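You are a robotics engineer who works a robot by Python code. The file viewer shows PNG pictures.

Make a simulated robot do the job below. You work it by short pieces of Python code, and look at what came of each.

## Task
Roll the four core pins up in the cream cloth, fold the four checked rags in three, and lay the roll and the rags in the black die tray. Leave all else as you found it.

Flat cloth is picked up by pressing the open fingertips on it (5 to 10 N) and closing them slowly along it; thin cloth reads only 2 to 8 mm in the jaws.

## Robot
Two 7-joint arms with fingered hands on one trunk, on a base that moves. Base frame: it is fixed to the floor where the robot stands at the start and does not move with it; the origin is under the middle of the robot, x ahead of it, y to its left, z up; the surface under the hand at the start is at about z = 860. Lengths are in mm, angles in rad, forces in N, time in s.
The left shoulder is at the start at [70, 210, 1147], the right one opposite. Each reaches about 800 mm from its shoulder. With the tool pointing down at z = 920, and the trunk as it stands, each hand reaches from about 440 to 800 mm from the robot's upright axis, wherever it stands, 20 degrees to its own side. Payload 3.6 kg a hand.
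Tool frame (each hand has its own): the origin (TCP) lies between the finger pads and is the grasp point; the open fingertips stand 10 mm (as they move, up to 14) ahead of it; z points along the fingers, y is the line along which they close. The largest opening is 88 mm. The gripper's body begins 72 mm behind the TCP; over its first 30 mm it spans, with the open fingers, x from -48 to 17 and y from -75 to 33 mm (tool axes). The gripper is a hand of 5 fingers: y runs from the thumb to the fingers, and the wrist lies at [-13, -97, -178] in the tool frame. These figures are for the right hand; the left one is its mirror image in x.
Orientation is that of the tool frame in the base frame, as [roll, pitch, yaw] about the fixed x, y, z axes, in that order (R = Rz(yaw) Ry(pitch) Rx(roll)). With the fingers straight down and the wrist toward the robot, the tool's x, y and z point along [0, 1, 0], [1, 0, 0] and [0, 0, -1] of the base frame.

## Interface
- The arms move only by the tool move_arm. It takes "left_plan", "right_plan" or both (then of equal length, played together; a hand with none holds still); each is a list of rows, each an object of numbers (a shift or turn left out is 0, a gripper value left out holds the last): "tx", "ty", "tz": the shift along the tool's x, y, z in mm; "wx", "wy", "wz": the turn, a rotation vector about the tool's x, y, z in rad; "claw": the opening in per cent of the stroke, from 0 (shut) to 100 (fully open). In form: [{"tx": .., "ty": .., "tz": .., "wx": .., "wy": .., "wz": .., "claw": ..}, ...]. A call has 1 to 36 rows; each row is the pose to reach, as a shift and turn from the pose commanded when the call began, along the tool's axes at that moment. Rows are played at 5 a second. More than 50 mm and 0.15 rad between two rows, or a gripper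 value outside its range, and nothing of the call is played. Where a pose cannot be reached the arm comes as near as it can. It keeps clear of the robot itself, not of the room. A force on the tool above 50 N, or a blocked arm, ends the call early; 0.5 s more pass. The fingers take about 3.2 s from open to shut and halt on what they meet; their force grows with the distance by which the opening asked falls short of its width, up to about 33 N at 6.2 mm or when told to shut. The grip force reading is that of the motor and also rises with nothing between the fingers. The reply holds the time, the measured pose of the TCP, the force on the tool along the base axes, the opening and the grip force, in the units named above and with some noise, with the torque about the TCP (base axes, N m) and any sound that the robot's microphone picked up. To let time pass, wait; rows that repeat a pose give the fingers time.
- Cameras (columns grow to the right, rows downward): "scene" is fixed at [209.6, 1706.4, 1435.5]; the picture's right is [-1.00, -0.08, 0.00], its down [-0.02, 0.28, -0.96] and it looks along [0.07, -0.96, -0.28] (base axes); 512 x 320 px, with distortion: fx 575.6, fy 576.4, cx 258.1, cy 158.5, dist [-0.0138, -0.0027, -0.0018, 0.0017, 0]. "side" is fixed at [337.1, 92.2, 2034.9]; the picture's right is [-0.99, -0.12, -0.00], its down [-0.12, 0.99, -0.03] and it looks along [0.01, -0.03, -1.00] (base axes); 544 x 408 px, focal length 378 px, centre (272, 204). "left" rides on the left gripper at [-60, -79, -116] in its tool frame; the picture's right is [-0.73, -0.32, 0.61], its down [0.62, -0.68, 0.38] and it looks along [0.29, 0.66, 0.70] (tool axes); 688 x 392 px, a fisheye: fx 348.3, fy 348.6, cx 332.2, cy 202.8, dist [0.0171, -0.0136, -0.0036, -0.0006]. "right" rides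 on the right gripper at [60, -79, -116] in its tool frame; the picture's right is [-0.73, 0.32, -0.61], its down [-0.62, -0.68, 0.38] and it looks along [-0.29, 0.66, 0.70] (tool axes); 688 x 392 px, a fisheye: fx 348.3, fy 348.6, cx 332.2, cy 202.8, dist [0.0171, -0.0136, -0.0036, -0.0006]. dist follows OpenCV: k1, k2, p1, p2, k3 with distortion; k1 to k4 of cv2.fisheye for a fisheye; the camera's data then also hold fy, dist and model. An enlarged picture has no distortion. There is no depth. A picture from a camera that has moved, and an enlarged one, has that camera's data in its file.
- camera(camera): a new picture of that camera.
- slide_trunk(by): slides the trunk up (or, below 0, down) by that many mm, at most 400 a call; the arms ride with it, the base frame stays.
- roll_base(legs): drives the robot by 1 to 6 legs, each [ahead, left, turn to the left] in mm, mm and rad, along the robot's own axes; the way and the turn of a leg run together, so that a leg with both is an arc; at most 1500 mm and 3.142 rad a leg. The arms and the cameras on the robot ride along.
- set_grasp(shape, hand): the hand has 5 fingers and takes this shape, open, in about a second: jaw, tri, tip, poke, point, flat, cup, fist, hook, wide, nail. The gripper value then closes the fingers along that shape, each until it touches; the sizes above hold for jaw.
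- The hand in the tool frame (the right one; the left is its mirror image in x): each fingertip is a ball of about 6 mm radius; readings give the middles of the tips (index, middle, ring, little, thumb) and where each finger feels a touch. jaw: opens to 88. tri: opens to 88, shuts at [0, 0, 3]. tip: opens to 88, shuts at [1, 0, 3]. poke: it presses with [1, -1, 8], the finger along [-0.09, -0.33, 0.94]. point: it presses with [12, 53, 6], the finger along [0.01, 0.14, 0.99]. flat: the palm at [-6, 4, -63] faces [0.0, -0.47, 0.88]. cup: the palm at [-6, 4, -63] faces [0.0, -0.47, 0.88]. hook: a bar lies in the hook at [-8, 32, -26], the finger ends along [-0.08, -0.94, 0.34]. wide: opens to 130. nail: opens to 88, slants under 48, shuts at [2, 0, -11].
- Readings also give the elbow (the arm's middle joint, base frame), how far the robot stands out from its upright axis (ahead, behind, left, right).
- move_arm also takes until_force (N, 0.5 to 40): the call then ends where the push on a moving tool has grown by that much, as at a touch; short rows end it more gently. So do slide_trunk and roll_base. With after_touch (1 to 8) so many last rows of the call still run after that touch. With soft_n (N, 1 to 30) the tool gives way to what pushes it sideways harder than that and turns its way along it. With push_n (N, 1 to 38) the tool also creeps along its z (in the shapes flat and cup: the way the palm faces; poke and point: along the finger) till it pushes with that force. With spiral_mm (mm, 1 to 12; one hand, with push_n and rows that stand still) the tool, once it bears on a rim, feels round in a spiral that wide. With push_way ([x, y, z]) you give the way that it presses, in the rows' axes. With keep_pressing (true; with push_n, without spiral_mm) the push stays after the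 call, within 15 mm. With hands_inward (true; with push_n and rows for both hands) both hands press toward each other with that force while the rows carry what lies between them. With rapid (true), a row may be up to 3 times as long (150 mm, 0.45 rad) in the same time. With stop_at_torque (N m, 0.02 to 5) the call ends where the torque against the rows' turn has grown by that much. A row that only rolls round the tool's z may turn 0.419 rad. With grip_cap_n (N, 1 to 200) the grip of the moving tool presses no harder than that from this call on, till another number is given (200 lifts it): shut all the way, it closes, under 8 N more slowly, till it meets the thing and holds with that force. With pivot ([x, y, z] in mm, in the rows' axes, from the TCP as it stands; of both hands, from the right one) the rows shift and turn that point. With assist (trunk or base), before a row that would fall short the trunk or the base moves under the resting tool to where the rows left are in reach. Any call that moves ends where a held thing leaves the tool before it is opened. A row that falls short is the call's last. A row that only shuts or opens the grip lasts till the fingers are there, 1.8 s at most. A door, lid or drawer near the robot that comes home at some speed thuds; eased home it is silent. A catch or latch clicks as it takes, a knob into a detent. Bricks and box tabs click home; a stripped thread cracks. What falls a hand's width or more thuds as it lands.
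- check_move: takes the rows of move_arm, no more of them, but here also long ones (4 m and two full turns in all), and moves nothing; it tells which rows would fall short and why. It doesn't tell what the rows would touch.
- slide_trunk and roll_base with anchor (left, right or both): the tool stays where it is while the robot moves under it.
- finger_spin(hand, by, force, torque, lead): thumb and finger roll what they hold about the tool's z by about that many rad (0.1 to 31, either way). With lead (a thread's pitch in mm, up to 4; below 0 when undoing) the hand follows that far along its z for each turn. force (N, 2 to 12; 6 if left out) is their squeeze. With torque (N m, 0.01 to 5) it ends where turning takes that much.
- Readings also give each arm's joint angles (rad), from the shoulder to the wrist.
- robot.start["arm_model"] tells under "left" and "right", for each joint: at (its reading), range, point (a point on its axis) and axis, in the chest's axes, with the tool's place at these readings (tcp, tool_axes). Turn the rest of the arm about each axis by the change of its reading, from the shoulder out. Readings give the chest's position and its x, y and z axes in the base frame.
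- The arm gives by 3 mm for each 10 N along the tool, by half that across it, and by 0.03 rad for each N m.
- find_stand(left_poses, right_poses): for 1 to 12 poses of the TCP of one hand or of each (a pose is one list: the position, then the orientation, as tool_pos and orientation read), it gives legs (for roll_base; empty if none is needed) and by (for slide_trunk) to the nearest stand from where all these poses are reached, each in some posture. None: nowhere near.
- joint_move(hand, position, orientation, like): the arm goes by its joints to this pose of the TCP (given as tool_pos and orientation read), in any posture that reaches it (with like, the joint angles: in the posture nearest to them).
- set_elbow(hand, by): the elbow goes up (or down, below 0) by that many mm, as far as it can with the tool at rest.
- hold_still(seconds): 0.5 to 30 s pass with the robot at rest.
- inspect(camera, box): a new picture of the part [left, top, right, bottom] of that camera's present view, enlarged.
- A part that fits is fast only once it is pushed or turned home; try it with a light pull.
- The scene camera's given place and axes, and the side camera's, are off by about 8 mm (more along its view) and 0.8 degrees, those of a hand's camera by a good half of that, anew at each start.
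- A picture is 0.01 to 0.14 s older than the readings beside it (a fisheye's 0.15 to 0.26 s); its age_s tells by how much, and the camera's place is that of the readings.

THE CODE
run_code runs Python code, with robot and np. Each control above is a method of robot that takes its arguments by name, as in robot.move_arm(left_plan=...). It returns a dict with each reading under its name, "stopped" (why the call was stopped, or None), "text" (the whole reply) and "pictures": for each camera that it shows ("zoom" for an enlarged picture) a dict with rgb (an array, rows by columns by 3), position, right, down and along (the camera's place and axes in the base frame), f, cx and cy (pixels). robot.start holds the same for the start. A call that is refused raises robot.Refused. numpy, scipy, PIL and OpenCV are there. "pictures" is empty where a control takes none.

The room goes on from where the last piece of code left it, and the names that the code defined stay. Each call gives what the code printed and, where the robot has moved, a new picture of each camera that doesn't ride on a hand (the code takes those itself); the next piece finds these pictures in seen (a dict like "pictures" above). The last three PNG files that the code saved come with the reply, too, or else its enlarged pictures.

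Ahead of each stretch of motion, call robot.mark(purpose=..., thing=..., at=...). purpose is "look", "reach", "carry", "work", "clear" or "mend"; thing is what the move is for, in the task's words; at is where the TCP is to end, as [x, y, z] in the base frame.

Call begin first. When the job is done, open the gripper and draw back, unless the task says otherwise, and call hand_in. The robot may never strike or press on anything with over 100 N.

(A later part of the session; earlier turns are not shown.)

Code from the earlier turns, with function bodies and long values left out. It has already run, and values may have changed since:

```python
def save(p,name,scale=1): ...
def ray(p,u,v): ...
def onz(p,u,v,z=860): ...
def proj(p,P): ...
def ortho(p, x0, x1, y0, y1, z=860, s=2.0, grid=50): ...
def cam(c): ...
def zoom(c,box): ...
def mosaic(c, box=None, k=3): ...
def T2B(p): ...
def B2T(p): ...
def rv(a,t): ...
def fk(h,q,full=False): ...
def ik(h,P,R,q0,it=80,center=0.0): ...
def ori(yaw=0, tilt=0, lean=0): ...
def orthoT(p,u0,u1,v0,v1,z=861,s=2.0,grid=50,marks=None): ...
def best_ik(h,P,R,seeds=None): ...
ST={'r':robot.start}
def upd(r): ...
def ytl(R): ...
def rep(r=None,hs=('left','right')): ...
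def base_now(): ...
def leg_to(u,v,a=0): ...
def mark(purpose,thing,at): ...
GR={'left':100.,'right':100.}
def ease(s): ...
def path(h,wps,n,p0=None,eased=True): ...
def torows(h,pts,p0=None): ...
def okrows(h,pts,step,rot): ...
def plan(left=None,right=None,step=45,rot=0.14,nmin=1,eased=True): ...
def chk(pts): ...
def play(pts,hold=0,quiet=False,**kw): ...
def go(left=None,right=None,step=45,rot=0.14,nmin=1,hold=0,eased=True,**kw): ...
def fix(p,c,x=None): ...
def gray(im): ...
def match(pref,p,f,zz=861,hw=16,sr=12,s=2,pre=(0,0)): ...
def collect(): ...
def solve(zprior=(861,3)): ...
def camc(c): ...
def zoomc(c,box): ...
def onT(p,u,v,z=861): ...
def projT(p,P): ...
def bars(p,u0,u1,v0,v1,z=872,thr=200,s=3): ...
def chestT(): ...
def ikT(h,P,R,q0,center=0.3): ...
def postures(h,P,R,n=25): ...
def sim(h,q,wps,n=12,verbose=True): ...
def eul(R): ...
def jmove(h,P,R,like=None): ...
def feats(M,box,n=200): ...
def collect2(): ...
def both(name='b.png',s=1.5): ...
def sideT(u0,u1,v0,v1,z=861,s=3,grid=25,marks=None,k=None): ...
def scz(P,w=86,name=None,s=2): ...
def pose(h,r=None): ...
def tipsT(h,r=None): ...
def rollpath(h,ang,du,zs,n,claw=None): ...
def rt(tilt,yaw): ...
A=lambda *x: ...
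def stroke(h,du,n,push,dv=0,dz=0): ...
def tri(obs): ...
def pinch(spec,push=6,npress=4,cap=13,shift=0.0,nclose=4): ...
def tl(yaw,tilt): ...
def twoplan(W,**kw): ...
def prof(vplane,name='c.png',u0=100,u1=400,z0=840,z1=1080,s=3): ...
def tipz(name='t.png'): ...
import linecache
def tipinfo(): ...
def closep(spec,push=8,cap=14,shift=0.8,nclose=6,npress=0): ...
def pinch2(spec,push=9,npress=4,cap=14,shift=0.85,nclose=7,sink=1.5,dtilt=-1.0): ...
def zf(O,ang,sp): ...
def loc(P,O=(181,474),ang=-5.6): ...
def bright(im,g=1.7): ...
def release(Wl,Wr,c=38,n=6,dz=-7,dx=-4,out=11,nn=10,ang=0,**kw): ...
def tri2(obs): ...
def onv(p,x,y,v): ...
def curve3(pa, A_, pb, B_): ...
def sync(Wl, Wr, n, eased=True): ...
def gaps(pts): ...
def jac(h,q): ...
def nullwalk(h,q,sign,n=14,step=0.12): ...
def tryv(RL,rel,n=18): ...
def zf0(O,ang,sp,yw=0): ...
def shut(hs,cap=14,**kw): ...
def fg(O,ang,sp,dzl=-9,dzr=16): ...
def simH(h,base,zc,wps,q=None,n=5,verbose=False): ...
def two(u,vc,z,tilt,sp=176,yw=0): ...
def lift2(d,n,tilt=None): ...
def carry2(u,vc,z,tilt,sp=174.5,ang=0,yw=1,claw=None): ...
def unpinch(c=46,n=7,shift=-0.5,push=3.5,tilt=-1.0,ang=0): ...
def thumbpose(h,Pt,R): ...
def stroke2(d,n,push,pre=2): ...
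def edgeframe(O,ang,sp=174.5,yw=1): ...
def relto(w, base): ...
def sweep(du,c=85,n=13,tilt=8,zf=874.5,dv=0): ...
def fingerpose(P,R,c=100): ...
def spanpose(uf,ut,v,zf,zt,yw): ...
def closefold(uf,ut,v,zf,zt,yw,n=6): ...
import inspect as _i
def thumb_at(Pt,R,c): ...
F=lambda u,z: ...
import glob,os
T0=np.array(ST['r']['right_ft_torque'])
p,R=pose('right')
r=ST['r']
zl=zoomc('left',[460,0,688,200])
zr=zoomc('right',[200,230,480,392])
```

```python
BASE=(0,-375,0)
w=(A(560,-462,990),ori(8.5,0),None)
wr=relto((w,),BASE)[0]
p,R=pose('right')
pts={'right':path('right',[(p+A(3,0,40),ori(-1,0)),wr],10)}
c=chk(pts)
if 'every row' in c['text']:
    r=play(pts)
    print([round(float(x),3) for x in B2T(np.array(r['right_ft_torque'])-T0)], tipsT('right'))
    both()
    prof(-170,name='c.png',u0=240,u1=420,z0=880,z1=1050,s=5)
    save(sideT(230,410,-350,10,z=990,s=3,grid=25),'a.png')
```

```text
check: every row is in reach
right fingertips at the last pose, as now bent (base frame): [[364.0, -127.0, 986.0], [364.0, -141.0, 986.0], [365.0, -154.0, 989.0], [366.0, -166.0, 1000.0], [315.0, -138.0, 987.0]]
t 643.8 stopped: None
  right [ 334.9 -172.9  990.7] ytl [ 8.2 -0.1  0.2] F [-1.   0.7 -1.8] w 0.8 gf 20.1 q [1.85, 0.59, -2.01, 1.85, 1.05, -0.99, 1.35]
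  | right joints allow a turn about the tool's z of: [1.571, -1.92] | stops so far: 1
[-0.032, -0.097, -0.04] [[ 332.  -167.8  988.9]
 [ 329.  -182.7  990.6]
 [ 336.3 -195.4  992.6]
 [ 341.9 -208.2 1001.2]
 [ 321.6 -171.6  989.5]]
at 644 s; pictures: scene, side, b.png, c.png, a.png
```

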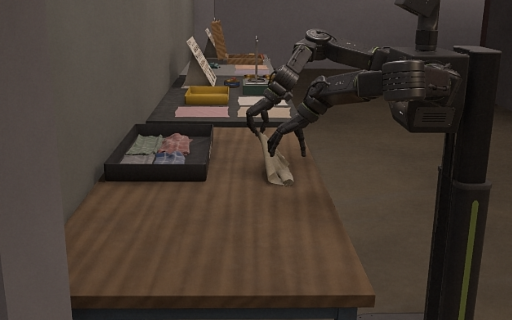

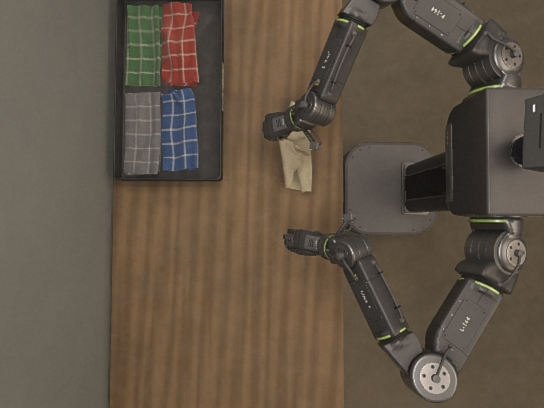

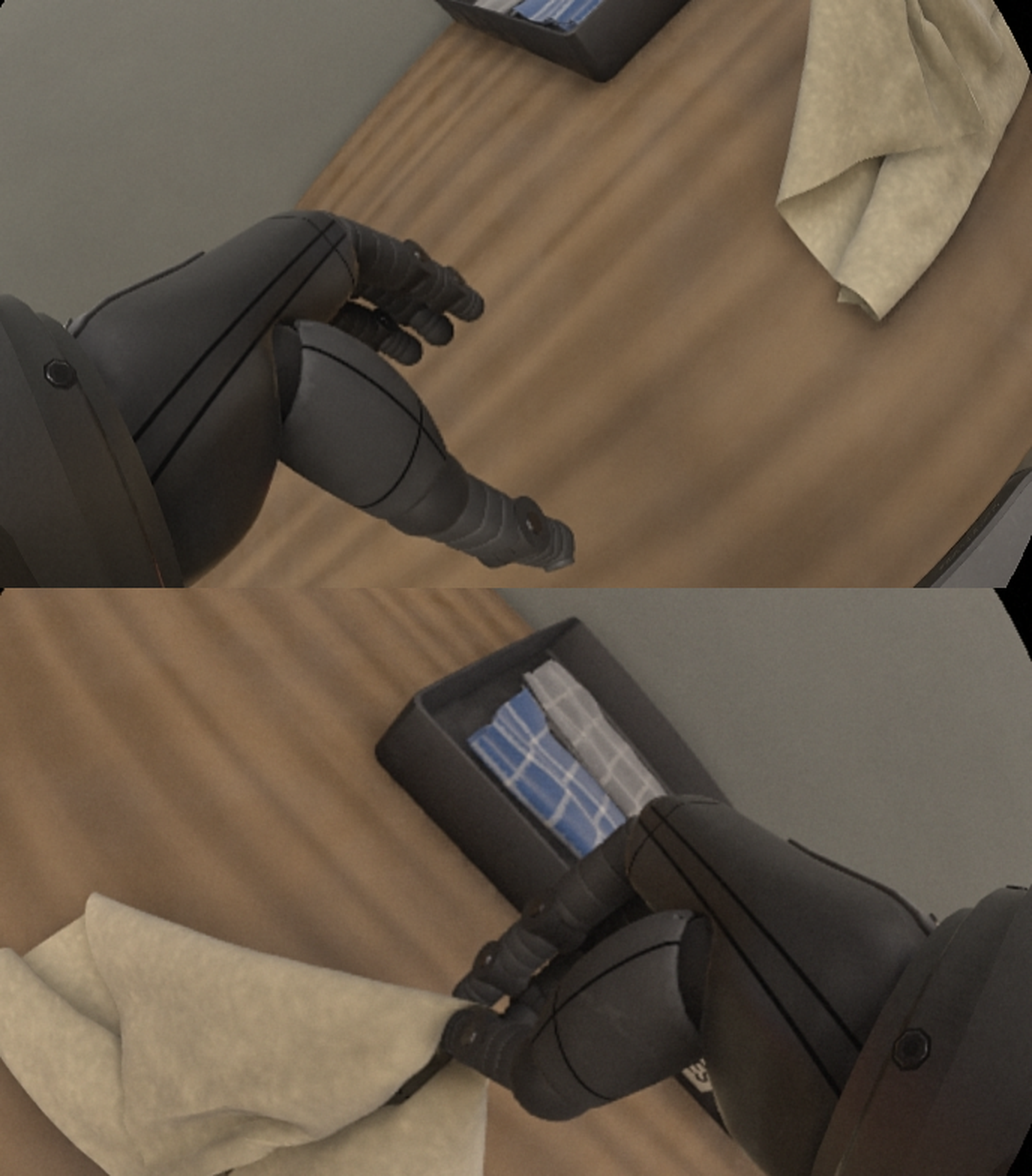

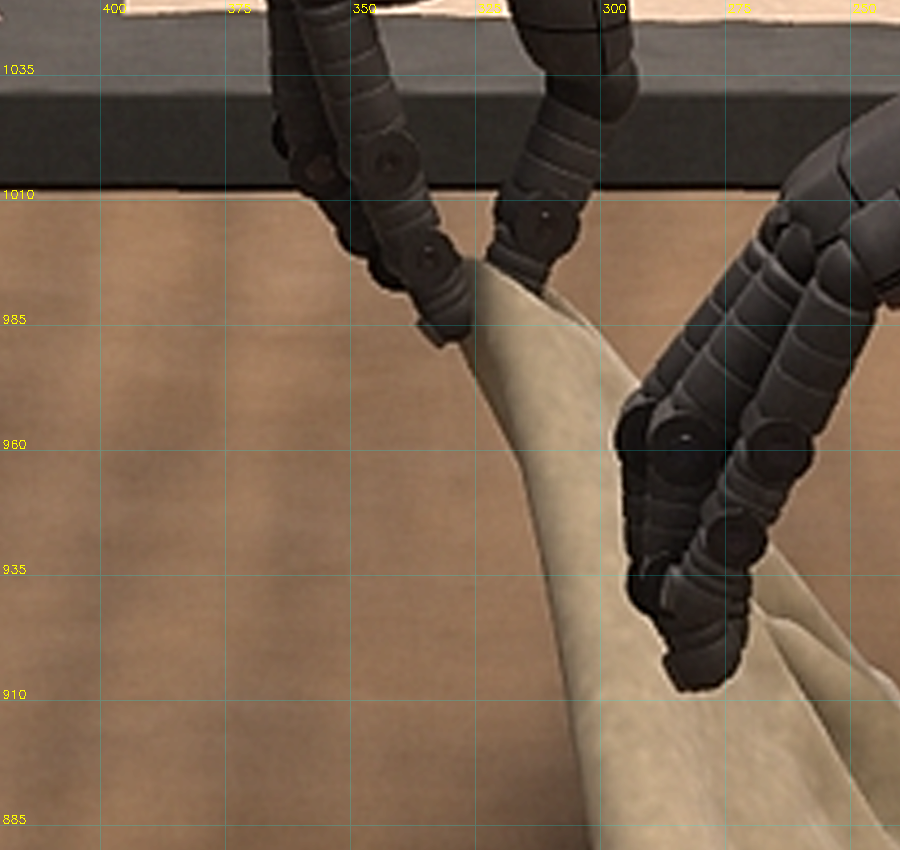

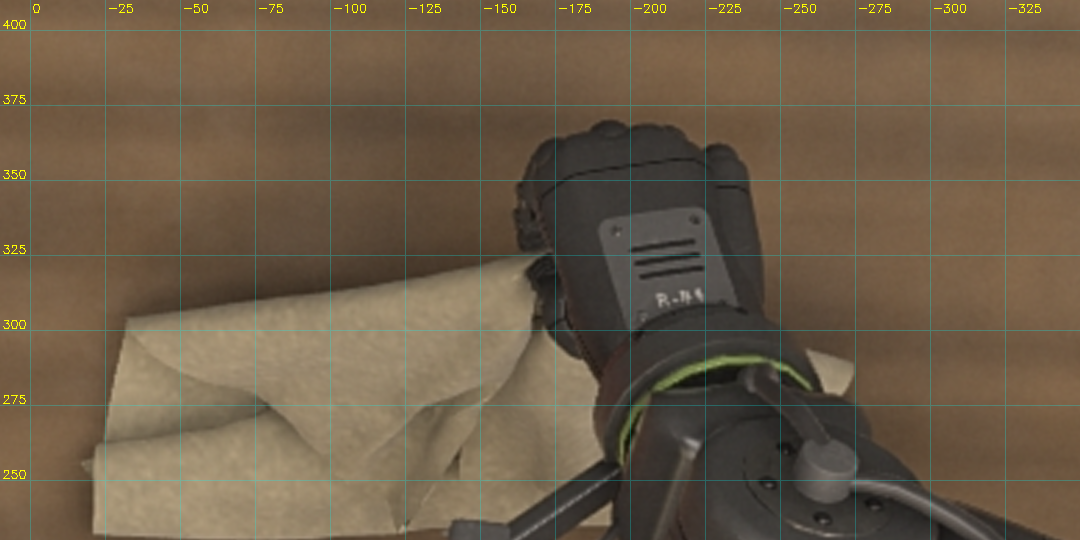

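```python
print(ST['r']['text'])
save(sideT(180,400,-360,20,z=872,s=3,grid=25),'a.png')
prof(-25,name='c.png',u0=190,u1=380,z0=845,z1=1045,s=5)
zl=zoomc('left',[470,0,688,230]); save(zl['rgb'],'d.png',1.3)
```

```text
time_s: 643.8
left_tool_pos: [240.1, 130.9, 1000.8]
left_orientation: [-3.131, -0.002, 1.546]
left_wrist_force: [-0.1, -0.2, -0.1]
left_ft_torque: [0.03, -0.01, 0.03]
left_grip_width: 76.0
left_finger_force: 0.1
left_shape: jaw
left_fingertips: [[-5.0, 43.0, 3.8], [9.7, 44.3, 3.4], [23.5, 43.3, 0.2], [35.5, 42.7, -13.2], [-0.6, -44.2, 3.0]]
left_joint angles: [1.915, 1.042, -2.032, 2.238, 0.988, -1.061, 1.246]
left_elbow: [-27.0, 374.0, 1247.0]
right_tool_pos: [352.7, -132.7, 990.7]
right_orientation: [3.14, -0.004, 1.831]
right_wrist_force: [-1.1, 0.6, -1.8]
right_ft_torque: [-0.08, -0.03, -0.05]
right_grip_width: 0.8
right_finger_force: 20.1
right_shape: jaw
right_fingertips: [[5.4, -2.1, 1.8], [-8.9, -7.2, 0.1], [-22.5, -1.8, -2.0], [-35.9, 1.9, -10.6], [3.1, -12.9, 1.2]]
right_joint angles: [1.847, 0.586, -2.012, 1.848, 1.049, -0.986, 1.351]
right_elbow: [157.0, -430.0, 1261.0]
right joints allow a turn about the tool's z of: [1.571, -1.92]
trunk travel left (down, up): [-736.0, 204.0]
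robot x, y, heading: [-213.1, -107.5, 0.11]
stands out: [600.0, 270.0, 530.0, 430.0]
chest position: [-211.3, -111.0, 1198.8]
chest axes: [[0.9937, 0.1124, -0.0029], [-0.1124, 0.9937, -0.0004], [0.0028, 0.0007, 1.0]]
stops so far: 1
at 644 s; pictures: a.png, c.png, d.png
```

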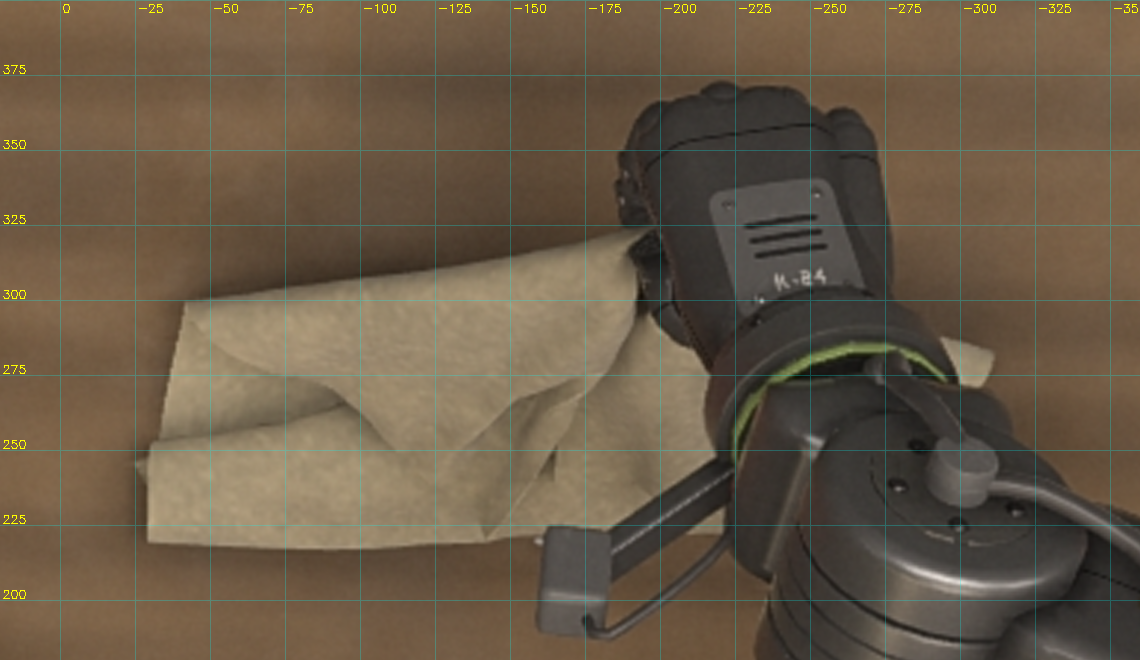

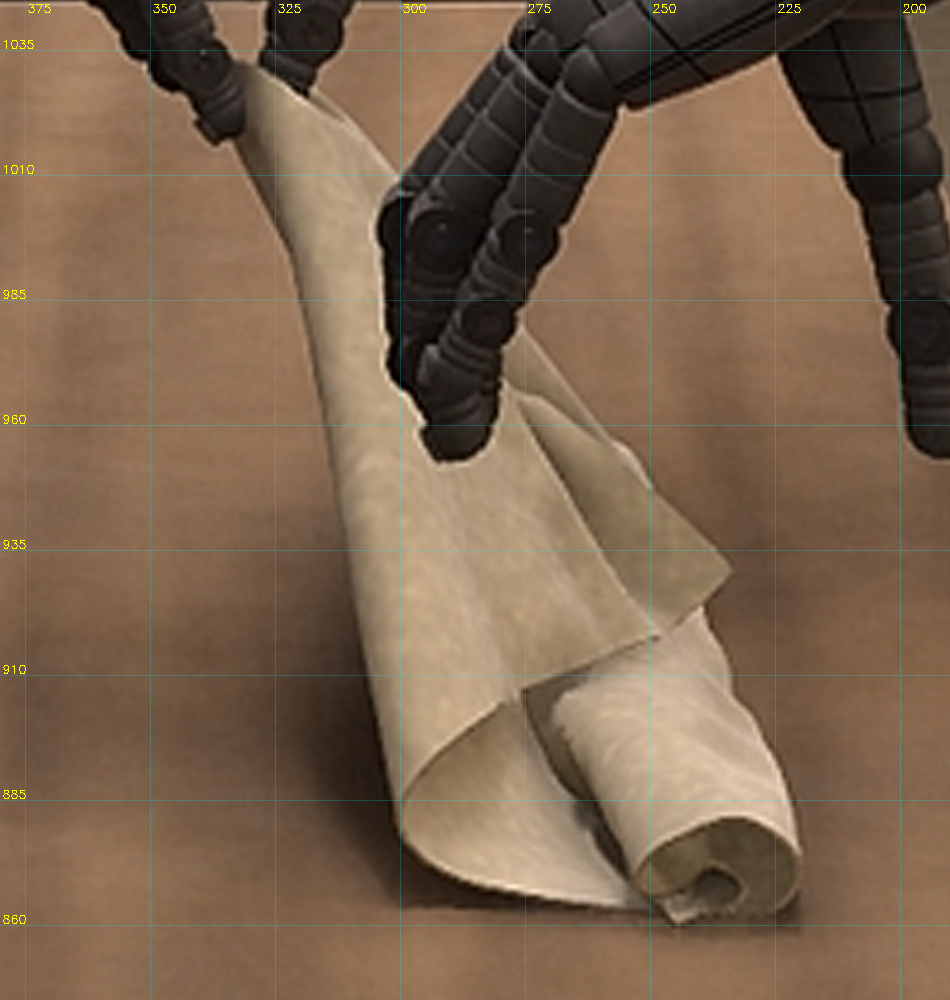

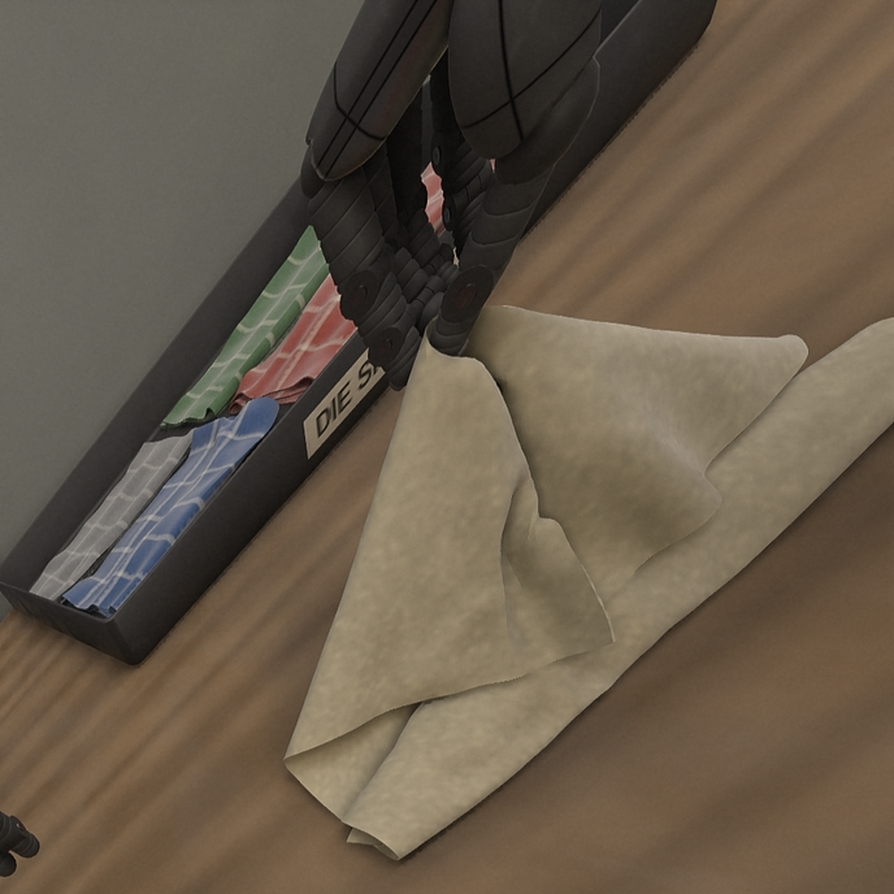

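```python
ks=[k for k in linecache.cache if not os.path.exists(k)]
print(len(ks),ks[:3],ks[-3:])
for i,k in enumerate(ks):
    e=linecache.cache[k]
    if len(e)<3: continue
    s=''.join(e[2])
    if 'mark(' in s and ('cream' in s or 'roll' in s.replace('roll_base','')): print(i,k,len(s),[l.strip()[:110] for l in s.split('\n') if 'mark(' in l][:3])
```

```text
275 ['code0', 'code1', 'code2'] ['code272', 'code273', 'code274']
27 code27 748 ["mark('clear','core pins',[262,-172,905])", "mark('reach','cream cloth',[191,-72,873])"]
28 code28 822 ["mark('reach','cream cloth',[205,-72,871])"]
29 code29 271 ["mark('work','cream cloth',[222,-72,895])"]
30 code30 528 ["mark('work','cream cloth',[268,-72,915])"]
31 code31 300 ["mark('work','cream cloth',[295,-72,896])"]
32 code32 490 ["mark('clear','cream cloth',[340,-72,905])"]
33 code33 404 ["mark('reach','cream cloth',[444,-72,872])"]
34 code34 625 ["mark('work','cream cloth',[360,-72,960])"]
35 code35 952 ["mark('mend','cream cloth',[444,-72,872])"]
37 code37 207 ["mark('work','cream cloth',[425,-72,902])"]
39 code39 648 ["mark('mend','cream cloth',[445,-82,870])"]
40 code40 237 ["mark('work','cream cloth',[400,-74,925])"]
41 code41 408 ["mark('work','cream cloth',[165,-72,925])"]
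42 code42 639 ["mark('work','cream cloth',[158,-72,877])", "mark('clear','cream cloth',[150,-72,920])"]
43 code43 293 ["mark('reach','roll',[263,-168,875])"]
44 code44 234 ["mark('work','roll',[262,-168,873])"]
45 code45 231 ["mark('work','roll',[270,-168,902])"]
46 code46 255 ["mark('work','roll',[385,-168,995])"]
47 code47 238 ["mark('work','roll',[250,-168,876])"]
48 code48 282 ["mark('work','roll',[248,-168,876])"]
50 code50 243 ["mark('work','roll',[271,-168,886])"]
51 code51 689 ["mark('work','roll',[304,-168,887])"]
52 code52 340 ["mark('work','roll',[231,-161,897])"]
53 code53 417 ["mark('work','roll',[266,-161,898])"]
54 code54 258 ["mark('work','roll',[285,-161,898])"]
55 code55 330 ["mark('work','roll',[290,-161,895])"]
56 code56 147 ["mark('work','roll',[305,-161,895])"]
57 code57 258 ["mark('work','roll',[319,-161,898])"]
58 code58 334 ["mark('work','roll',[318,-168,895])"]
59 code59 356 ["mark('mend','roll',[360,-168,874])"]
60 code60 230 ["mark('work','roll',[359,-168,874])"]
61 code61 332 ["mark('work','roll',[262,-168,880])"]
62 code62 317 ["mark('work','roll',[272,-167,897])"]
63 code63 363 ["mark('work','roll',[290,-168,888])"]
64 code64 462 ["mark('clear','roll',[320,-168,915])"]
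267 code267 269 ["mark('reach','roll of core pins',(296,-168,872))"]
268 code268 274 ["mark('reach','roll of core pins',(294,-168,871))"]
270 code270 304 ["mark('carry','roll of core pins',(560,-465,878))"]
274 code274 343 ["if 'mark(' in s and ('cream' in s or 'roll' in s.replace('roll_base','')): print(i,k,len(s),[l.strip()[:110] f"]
at 644 s; pictures: none, as the robot has not moved
```

```python
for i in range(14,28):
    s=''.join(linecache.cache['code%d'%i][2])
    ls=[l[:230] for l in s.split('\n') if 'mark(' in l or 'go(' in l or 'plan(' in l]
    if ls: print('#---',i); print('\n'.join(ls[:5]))
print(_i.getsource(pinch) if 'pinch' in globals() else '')
prof(-28,name='c.png',u0=200,u1=320,z0=850,z1=930,s=8)
zl=zoomc('left',[540,60,688,220]); save(zl['rgb'],'d.png',1.3)
zr=zoomc('right',[0,190,340,392]); save(zr['rgb'],'e.png',1.3)
```

```text
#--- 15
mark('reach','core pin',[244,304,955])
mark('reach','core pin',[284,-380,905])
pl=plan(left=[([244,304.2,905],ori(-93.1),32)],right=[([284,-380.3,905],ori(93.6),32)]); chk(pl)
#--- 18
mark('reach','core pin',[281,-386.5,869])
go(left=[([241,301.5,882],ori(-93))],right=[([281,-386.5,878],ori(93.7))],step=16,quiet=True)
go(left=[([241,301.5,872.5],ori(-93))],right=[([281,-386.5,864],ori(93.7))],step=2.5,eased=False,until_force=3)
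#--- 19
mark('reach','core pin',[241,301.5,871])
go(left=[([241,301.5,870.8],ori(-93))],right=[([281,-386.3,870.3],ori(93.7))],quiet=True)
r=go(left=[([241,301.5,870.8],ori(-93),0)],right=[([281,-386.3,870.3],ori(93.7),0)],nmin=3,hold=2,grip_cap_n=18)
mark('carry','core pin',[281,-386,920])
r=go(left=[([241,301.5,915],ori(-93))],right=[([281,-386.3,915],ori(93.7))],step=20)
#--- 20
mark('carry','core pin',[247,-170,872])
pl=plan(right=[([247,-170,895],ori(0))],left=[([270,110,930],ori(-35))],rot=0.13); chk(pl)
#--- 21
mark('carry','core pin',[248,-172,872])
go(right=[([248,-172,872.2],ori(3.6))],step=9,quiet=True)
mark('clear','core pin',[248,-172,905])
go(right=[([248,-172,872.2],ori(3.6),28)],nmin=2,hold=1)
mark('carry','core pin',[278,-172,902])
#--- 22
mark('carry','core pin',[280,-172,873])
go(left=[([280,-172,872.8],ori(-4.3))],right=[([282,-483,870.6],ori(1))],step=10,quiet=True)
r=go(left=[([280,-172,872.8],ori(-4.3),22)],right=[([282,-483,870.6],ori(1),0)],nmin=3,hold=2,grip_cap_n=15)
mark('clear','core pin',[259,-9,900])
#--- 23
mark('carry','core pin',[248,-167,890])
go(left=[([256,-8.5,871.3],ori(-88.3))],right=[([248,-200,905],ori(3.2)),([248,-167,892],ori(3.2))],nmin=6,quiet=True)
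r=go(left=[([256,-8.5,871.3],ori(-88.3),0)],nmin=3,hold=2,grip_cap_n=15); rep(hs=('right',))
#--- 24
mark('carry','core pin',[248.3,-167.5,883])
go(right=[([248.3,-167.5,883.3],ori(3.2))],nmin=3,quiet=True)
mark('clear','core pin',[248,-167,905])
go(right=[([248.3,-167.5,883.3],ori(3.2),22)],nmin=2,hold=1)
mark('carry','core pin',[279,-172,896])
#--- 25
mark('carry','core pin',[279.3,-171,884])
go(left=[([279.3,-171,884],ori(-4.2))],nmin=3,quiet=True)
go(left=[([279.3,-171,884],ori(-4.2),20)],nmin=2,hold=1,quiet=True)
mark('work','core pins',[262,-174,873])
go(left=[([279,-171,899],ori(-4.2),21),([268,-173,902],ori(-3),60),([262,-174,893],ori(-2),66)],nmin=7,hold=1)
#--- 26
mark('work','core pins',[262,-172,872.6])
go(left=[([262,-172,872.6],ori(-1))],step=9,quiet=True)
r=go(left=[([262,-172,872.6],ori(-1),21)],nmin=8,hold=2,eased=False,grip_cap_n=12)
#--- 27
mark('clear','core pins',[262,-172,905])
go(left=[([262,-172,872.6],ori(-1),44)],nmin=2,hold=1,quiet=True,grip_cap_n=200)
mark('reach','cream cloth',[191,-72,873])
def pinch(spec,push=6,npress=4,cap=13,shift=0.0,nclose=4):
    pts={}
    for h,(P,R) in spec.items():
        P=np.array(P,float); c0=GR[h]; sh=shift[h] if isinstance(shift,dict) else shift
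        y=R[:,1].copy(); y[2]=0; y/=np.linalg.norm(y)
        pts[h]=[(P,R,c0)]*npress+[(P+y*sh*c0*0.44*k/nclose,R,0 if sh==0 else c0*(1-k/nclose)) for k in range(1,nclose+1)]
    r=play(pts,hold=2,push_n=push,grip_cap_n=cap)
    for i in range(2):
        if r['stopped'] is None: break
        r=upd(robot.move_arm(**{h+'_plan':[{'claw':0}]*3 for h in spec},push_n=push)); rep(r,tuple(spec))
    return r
at 644 s; pictures: c.png, d.png, e.png
```

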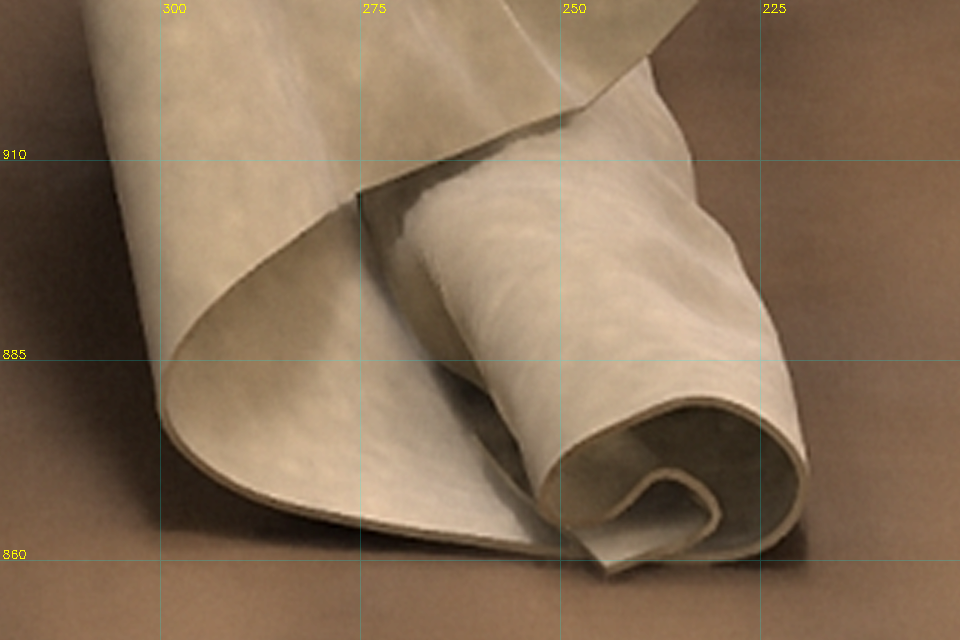

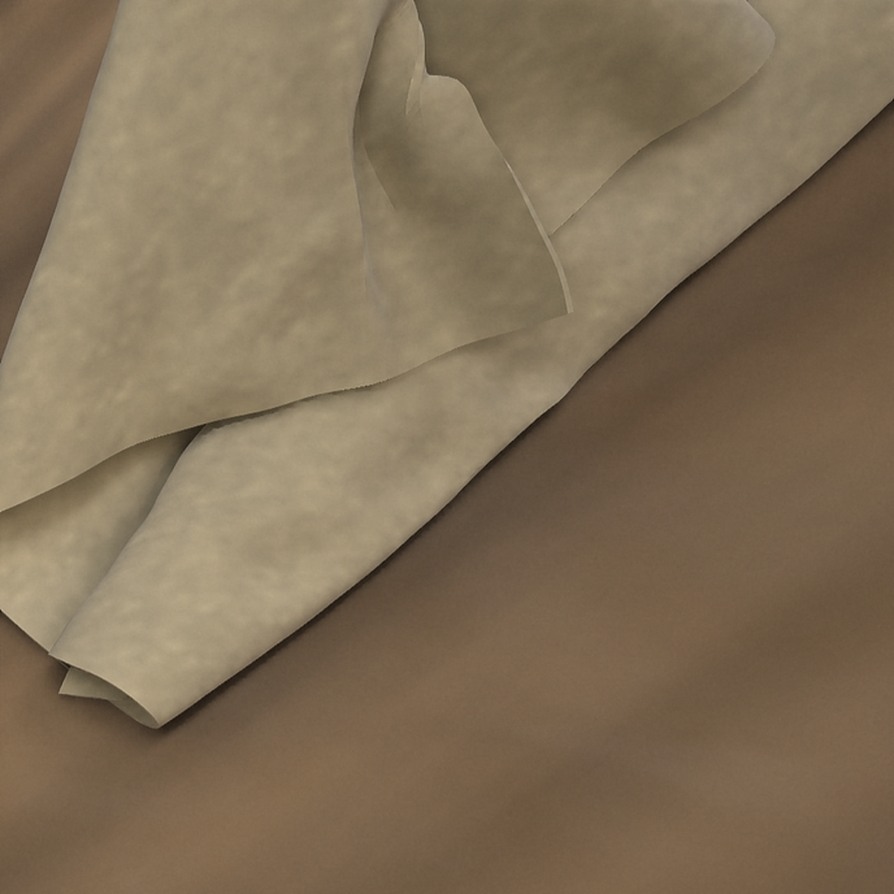

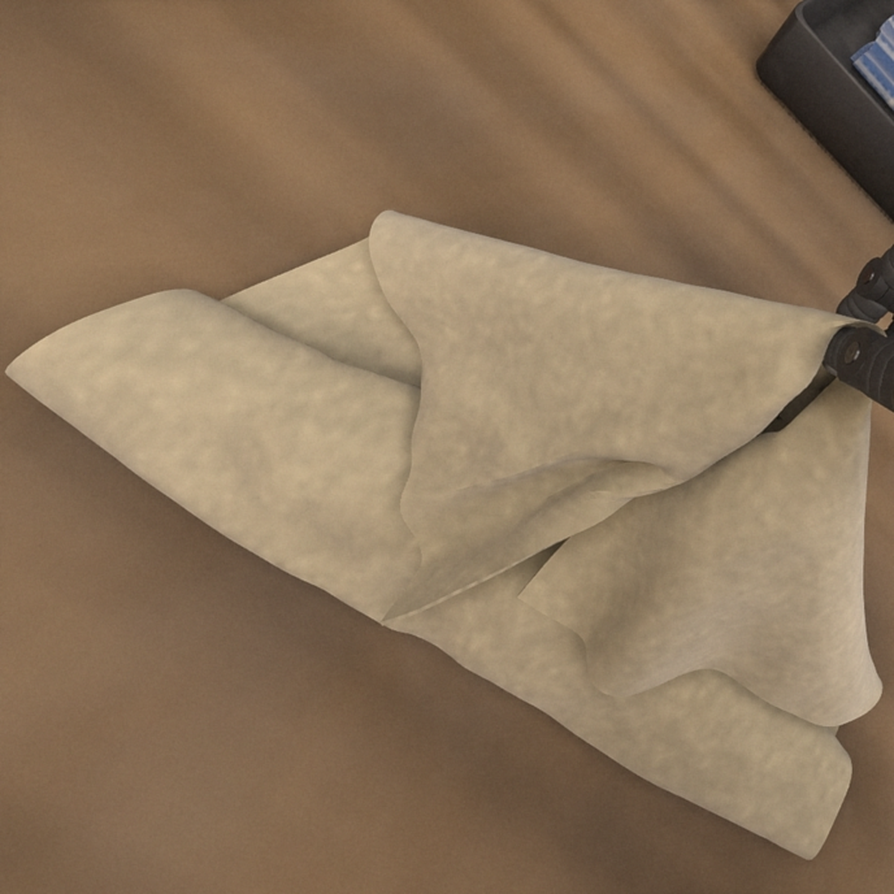

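```python
for B in ((-330,-82,0),(-330,-172,0)):
    print(B)
    print(' R',simH('right',B,1200,[(A(230,-173,990),ori(8,0)),(A(180,-173,965),ori(8,0)),(A(152,-173,900),ori(8,0)),(A(243,-278,900),ori(0,0)),(A(243,-278,871),ori(0,0)),(A(243,-268,1030),ori(0,0))]))
    print(' L',simH('left',B,1200,[(A(243,-66,930),ori(0,0)),(A(243,-66,871),ori(0,0)),(A(243,-76,1030),ori(0,0))]))
pr=ST['r']
a=camc('left'); b=camc('right')
save(np.vstack([orthoT(a,190,340,-350,0,z=874,s=3,grid=25),orthoT(b,190,340,-350,0,z=874,s=3,grid=25)]),'a.png')
```

```text
(-330, -82, 0)
 R [(np.float64(0.0), 0.36, 1.84), (np.float64(0.0), 0.31, 2.04), (np.float64(0.0), 0.28, 2.08), (np.float64(0.0), 0.32, 1.77), (np.float64(0.0), 0.43, 1.73), (np.float64(0.0), 0.28, 1.85)]
 L [(np.float64(0.0), 0.32, 1.62), (np.float64(0.0), 0.33, 1.54), (np.float64(0.0), 0.29, 1.65)]
(-330, -172, 0)
 R [(np.float64(0.0), 0.35, 1.71), (np.float64(0.0), 0.32, 1.9), (np.float64(0.0), 0.28, 1.94), (np.float64(0.0), 0.3, 1.72), (np.float64(0.0), 0.36, 1.68), (np.float64(0.0), 0.29, 1.79)]
 L [(np.float64(0.0), 0.34, 1.76), (np.float64(0.0), 0.35, 1.68), (np.float64(0.0), 0.29, 1.8)]
at 644 s; pictures: a.png
```

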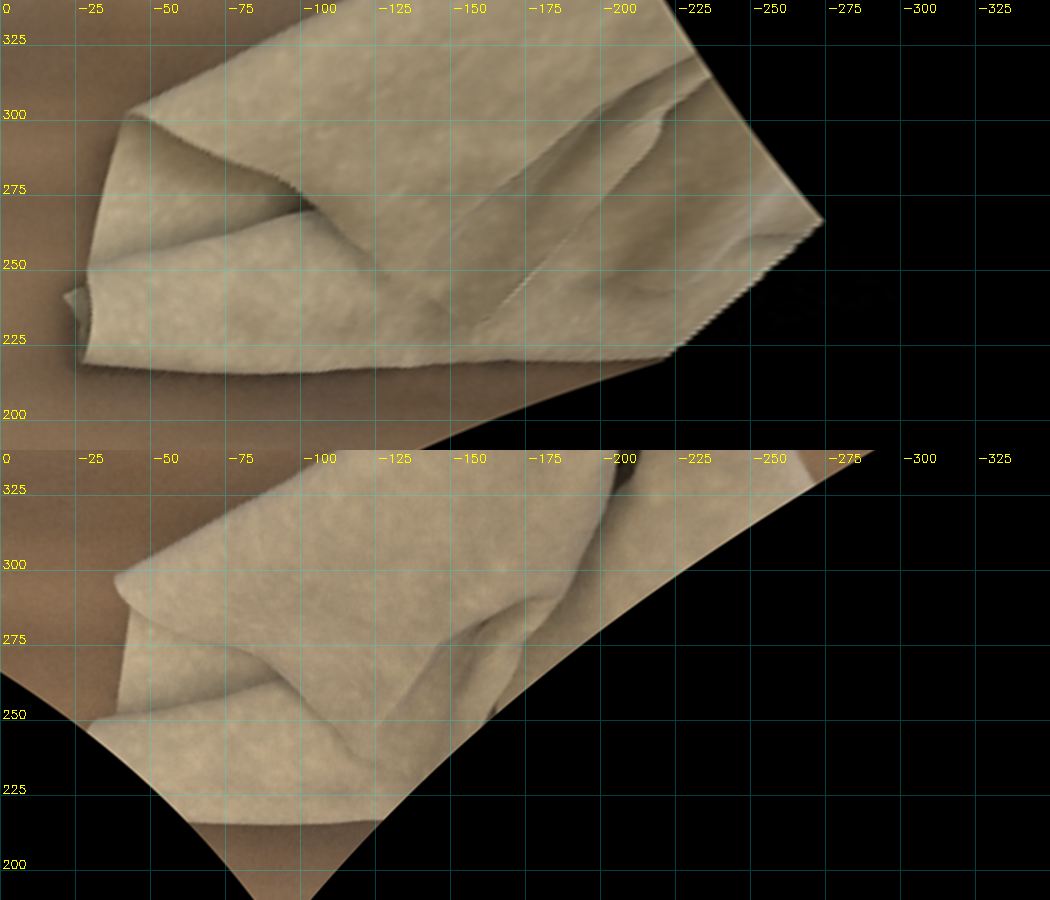

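```python
mark('mend','cream cloth',(229,-173,991))
bu,bv,ba=base_now()
r=upd(robot.roll_base(legs=[[-106,0,0]])); rep(r); print(base_now())
both()
prof(-28,name='c.png',u0=130,u1=330,z0=845,z1=1045,s=5)
save(sideT(120,340,-360,20,z=872,s=3,grid=25),'a.png')
```

```text
t 645.7 stopped: None
  left [ 148.9  102.6 1000.2] ytl [-8.1  0.7  0.1] F [-0.8 -0.   0. ] w 76.0 gf 0.1 q [1.92, 1.04, -2.03, 2.24, 0.99, -1.06, 1.25]
  right [ 230.1 -172.3  990.3] ytl [ 8.2 -0.   0.2] F [-0.3 -0.4 -0.2] w 0.0 gf 20.1 q [1.85, 0.58, -2.01, 1.85, 1.05, -0.99, 1.35]
  | stops so far: 1
(np.float64(-332.49891799836075), np.float64(-83.66576079806687), np.float64(-0.001664746745924317))
at 648 s; pictures: scene, side, b.png, c.png, a.png
```

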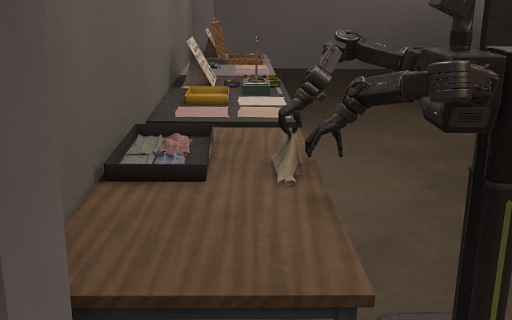

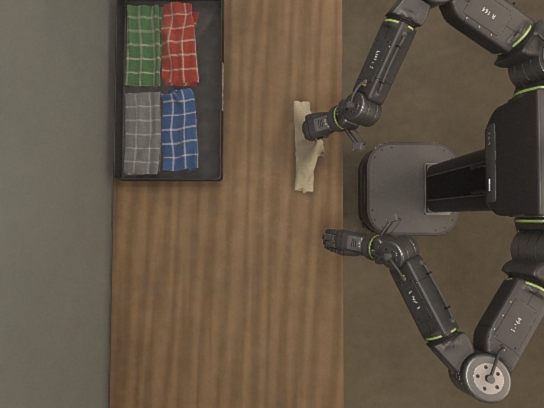

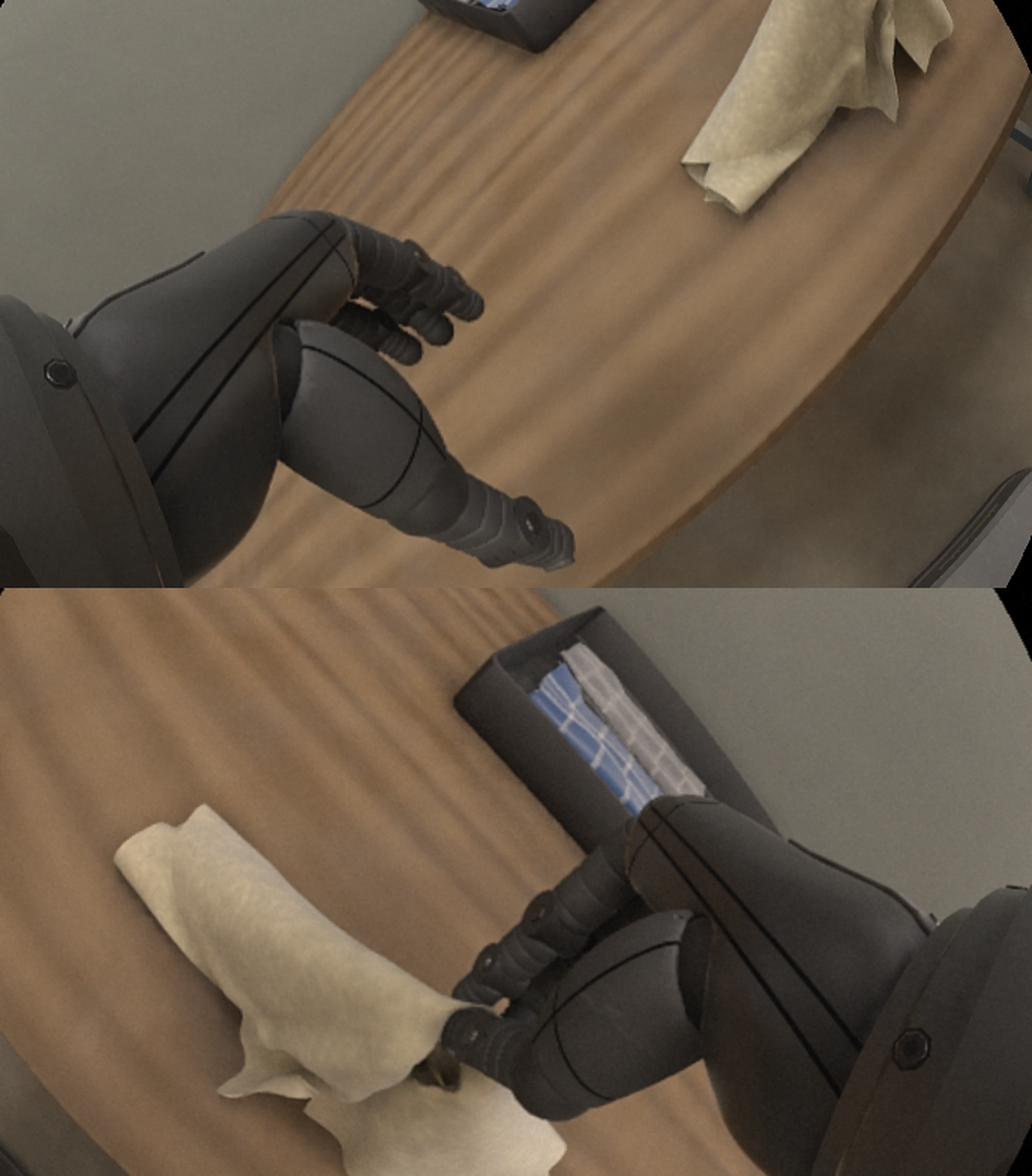

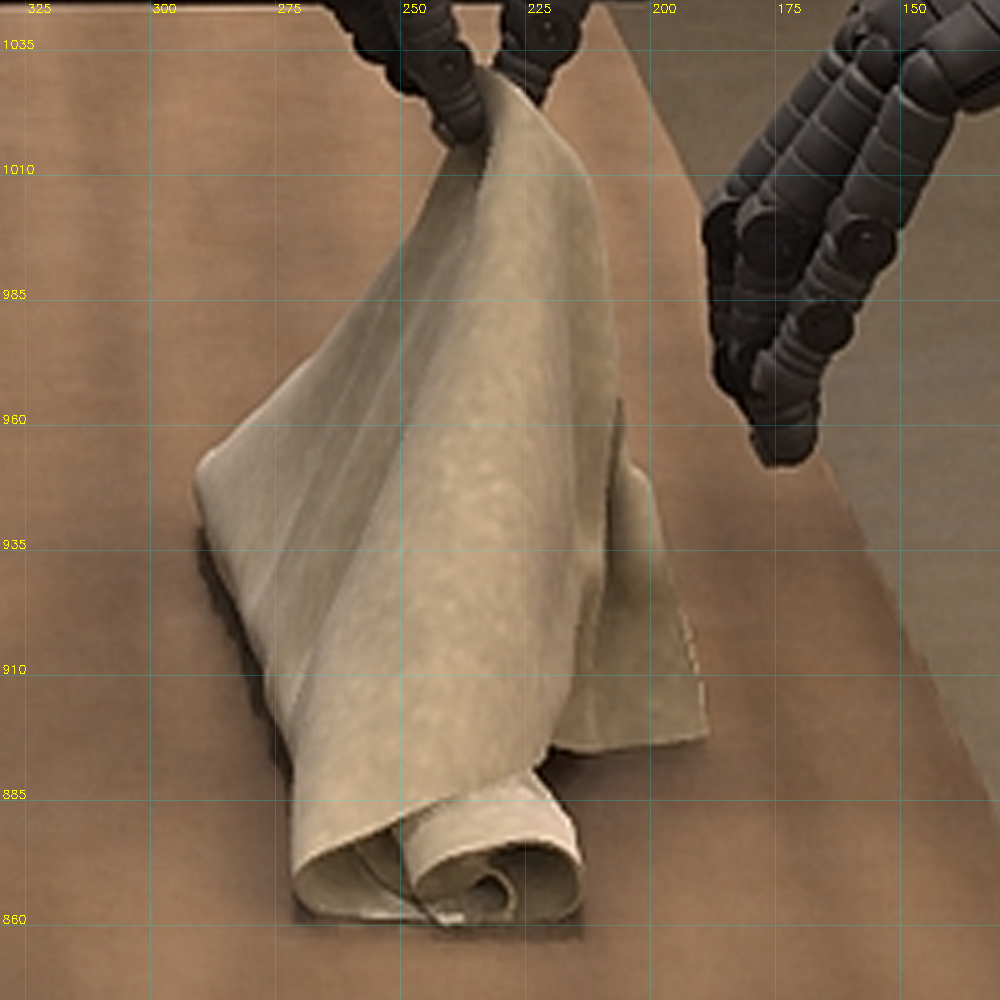

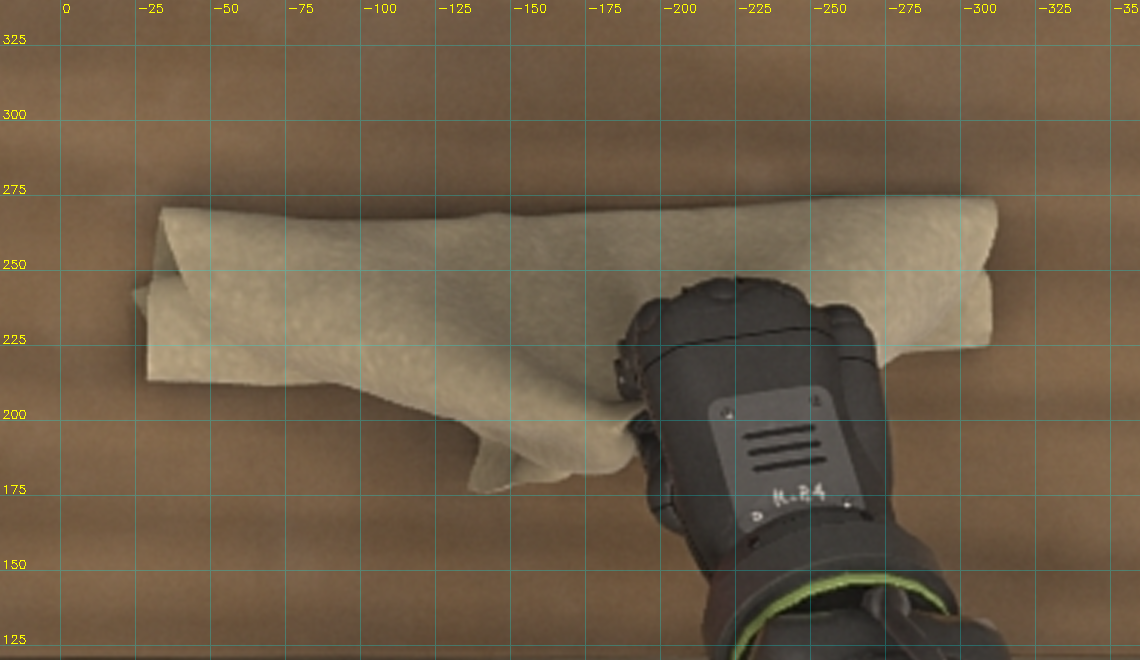

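```python
mark('mend','cream cloth',(215,-173,925))
go(right=[(A(226,-173,960),ori(5,-3)),(A(215,-173,925),ori(2,-8))],nmin=7)
both()
prof(-28,name='c.png',u0=110,u1=330,z0=845,z1=1005,s=5)
save(sideT(100,340,-360,20,z=872,s=3,grid=25),'a.png')
```

```text
t 649.5 stopped: None
  right [ 213.8 -173.1  925.6] ytl [ 1.8 -7.9  0.2] F [ 0.7 -0.4 -0.4] w 0.0 gf 19.8 q [1.68, 0.57, -2.06, 1.95, 0.62, -1.1, 1.74]
  | right joints allow a turn about the tool's z of: [1.92, -0.873] | stops so far: 1
at 651 s; pictures: scene, side, b.png, c.png, a.png
```

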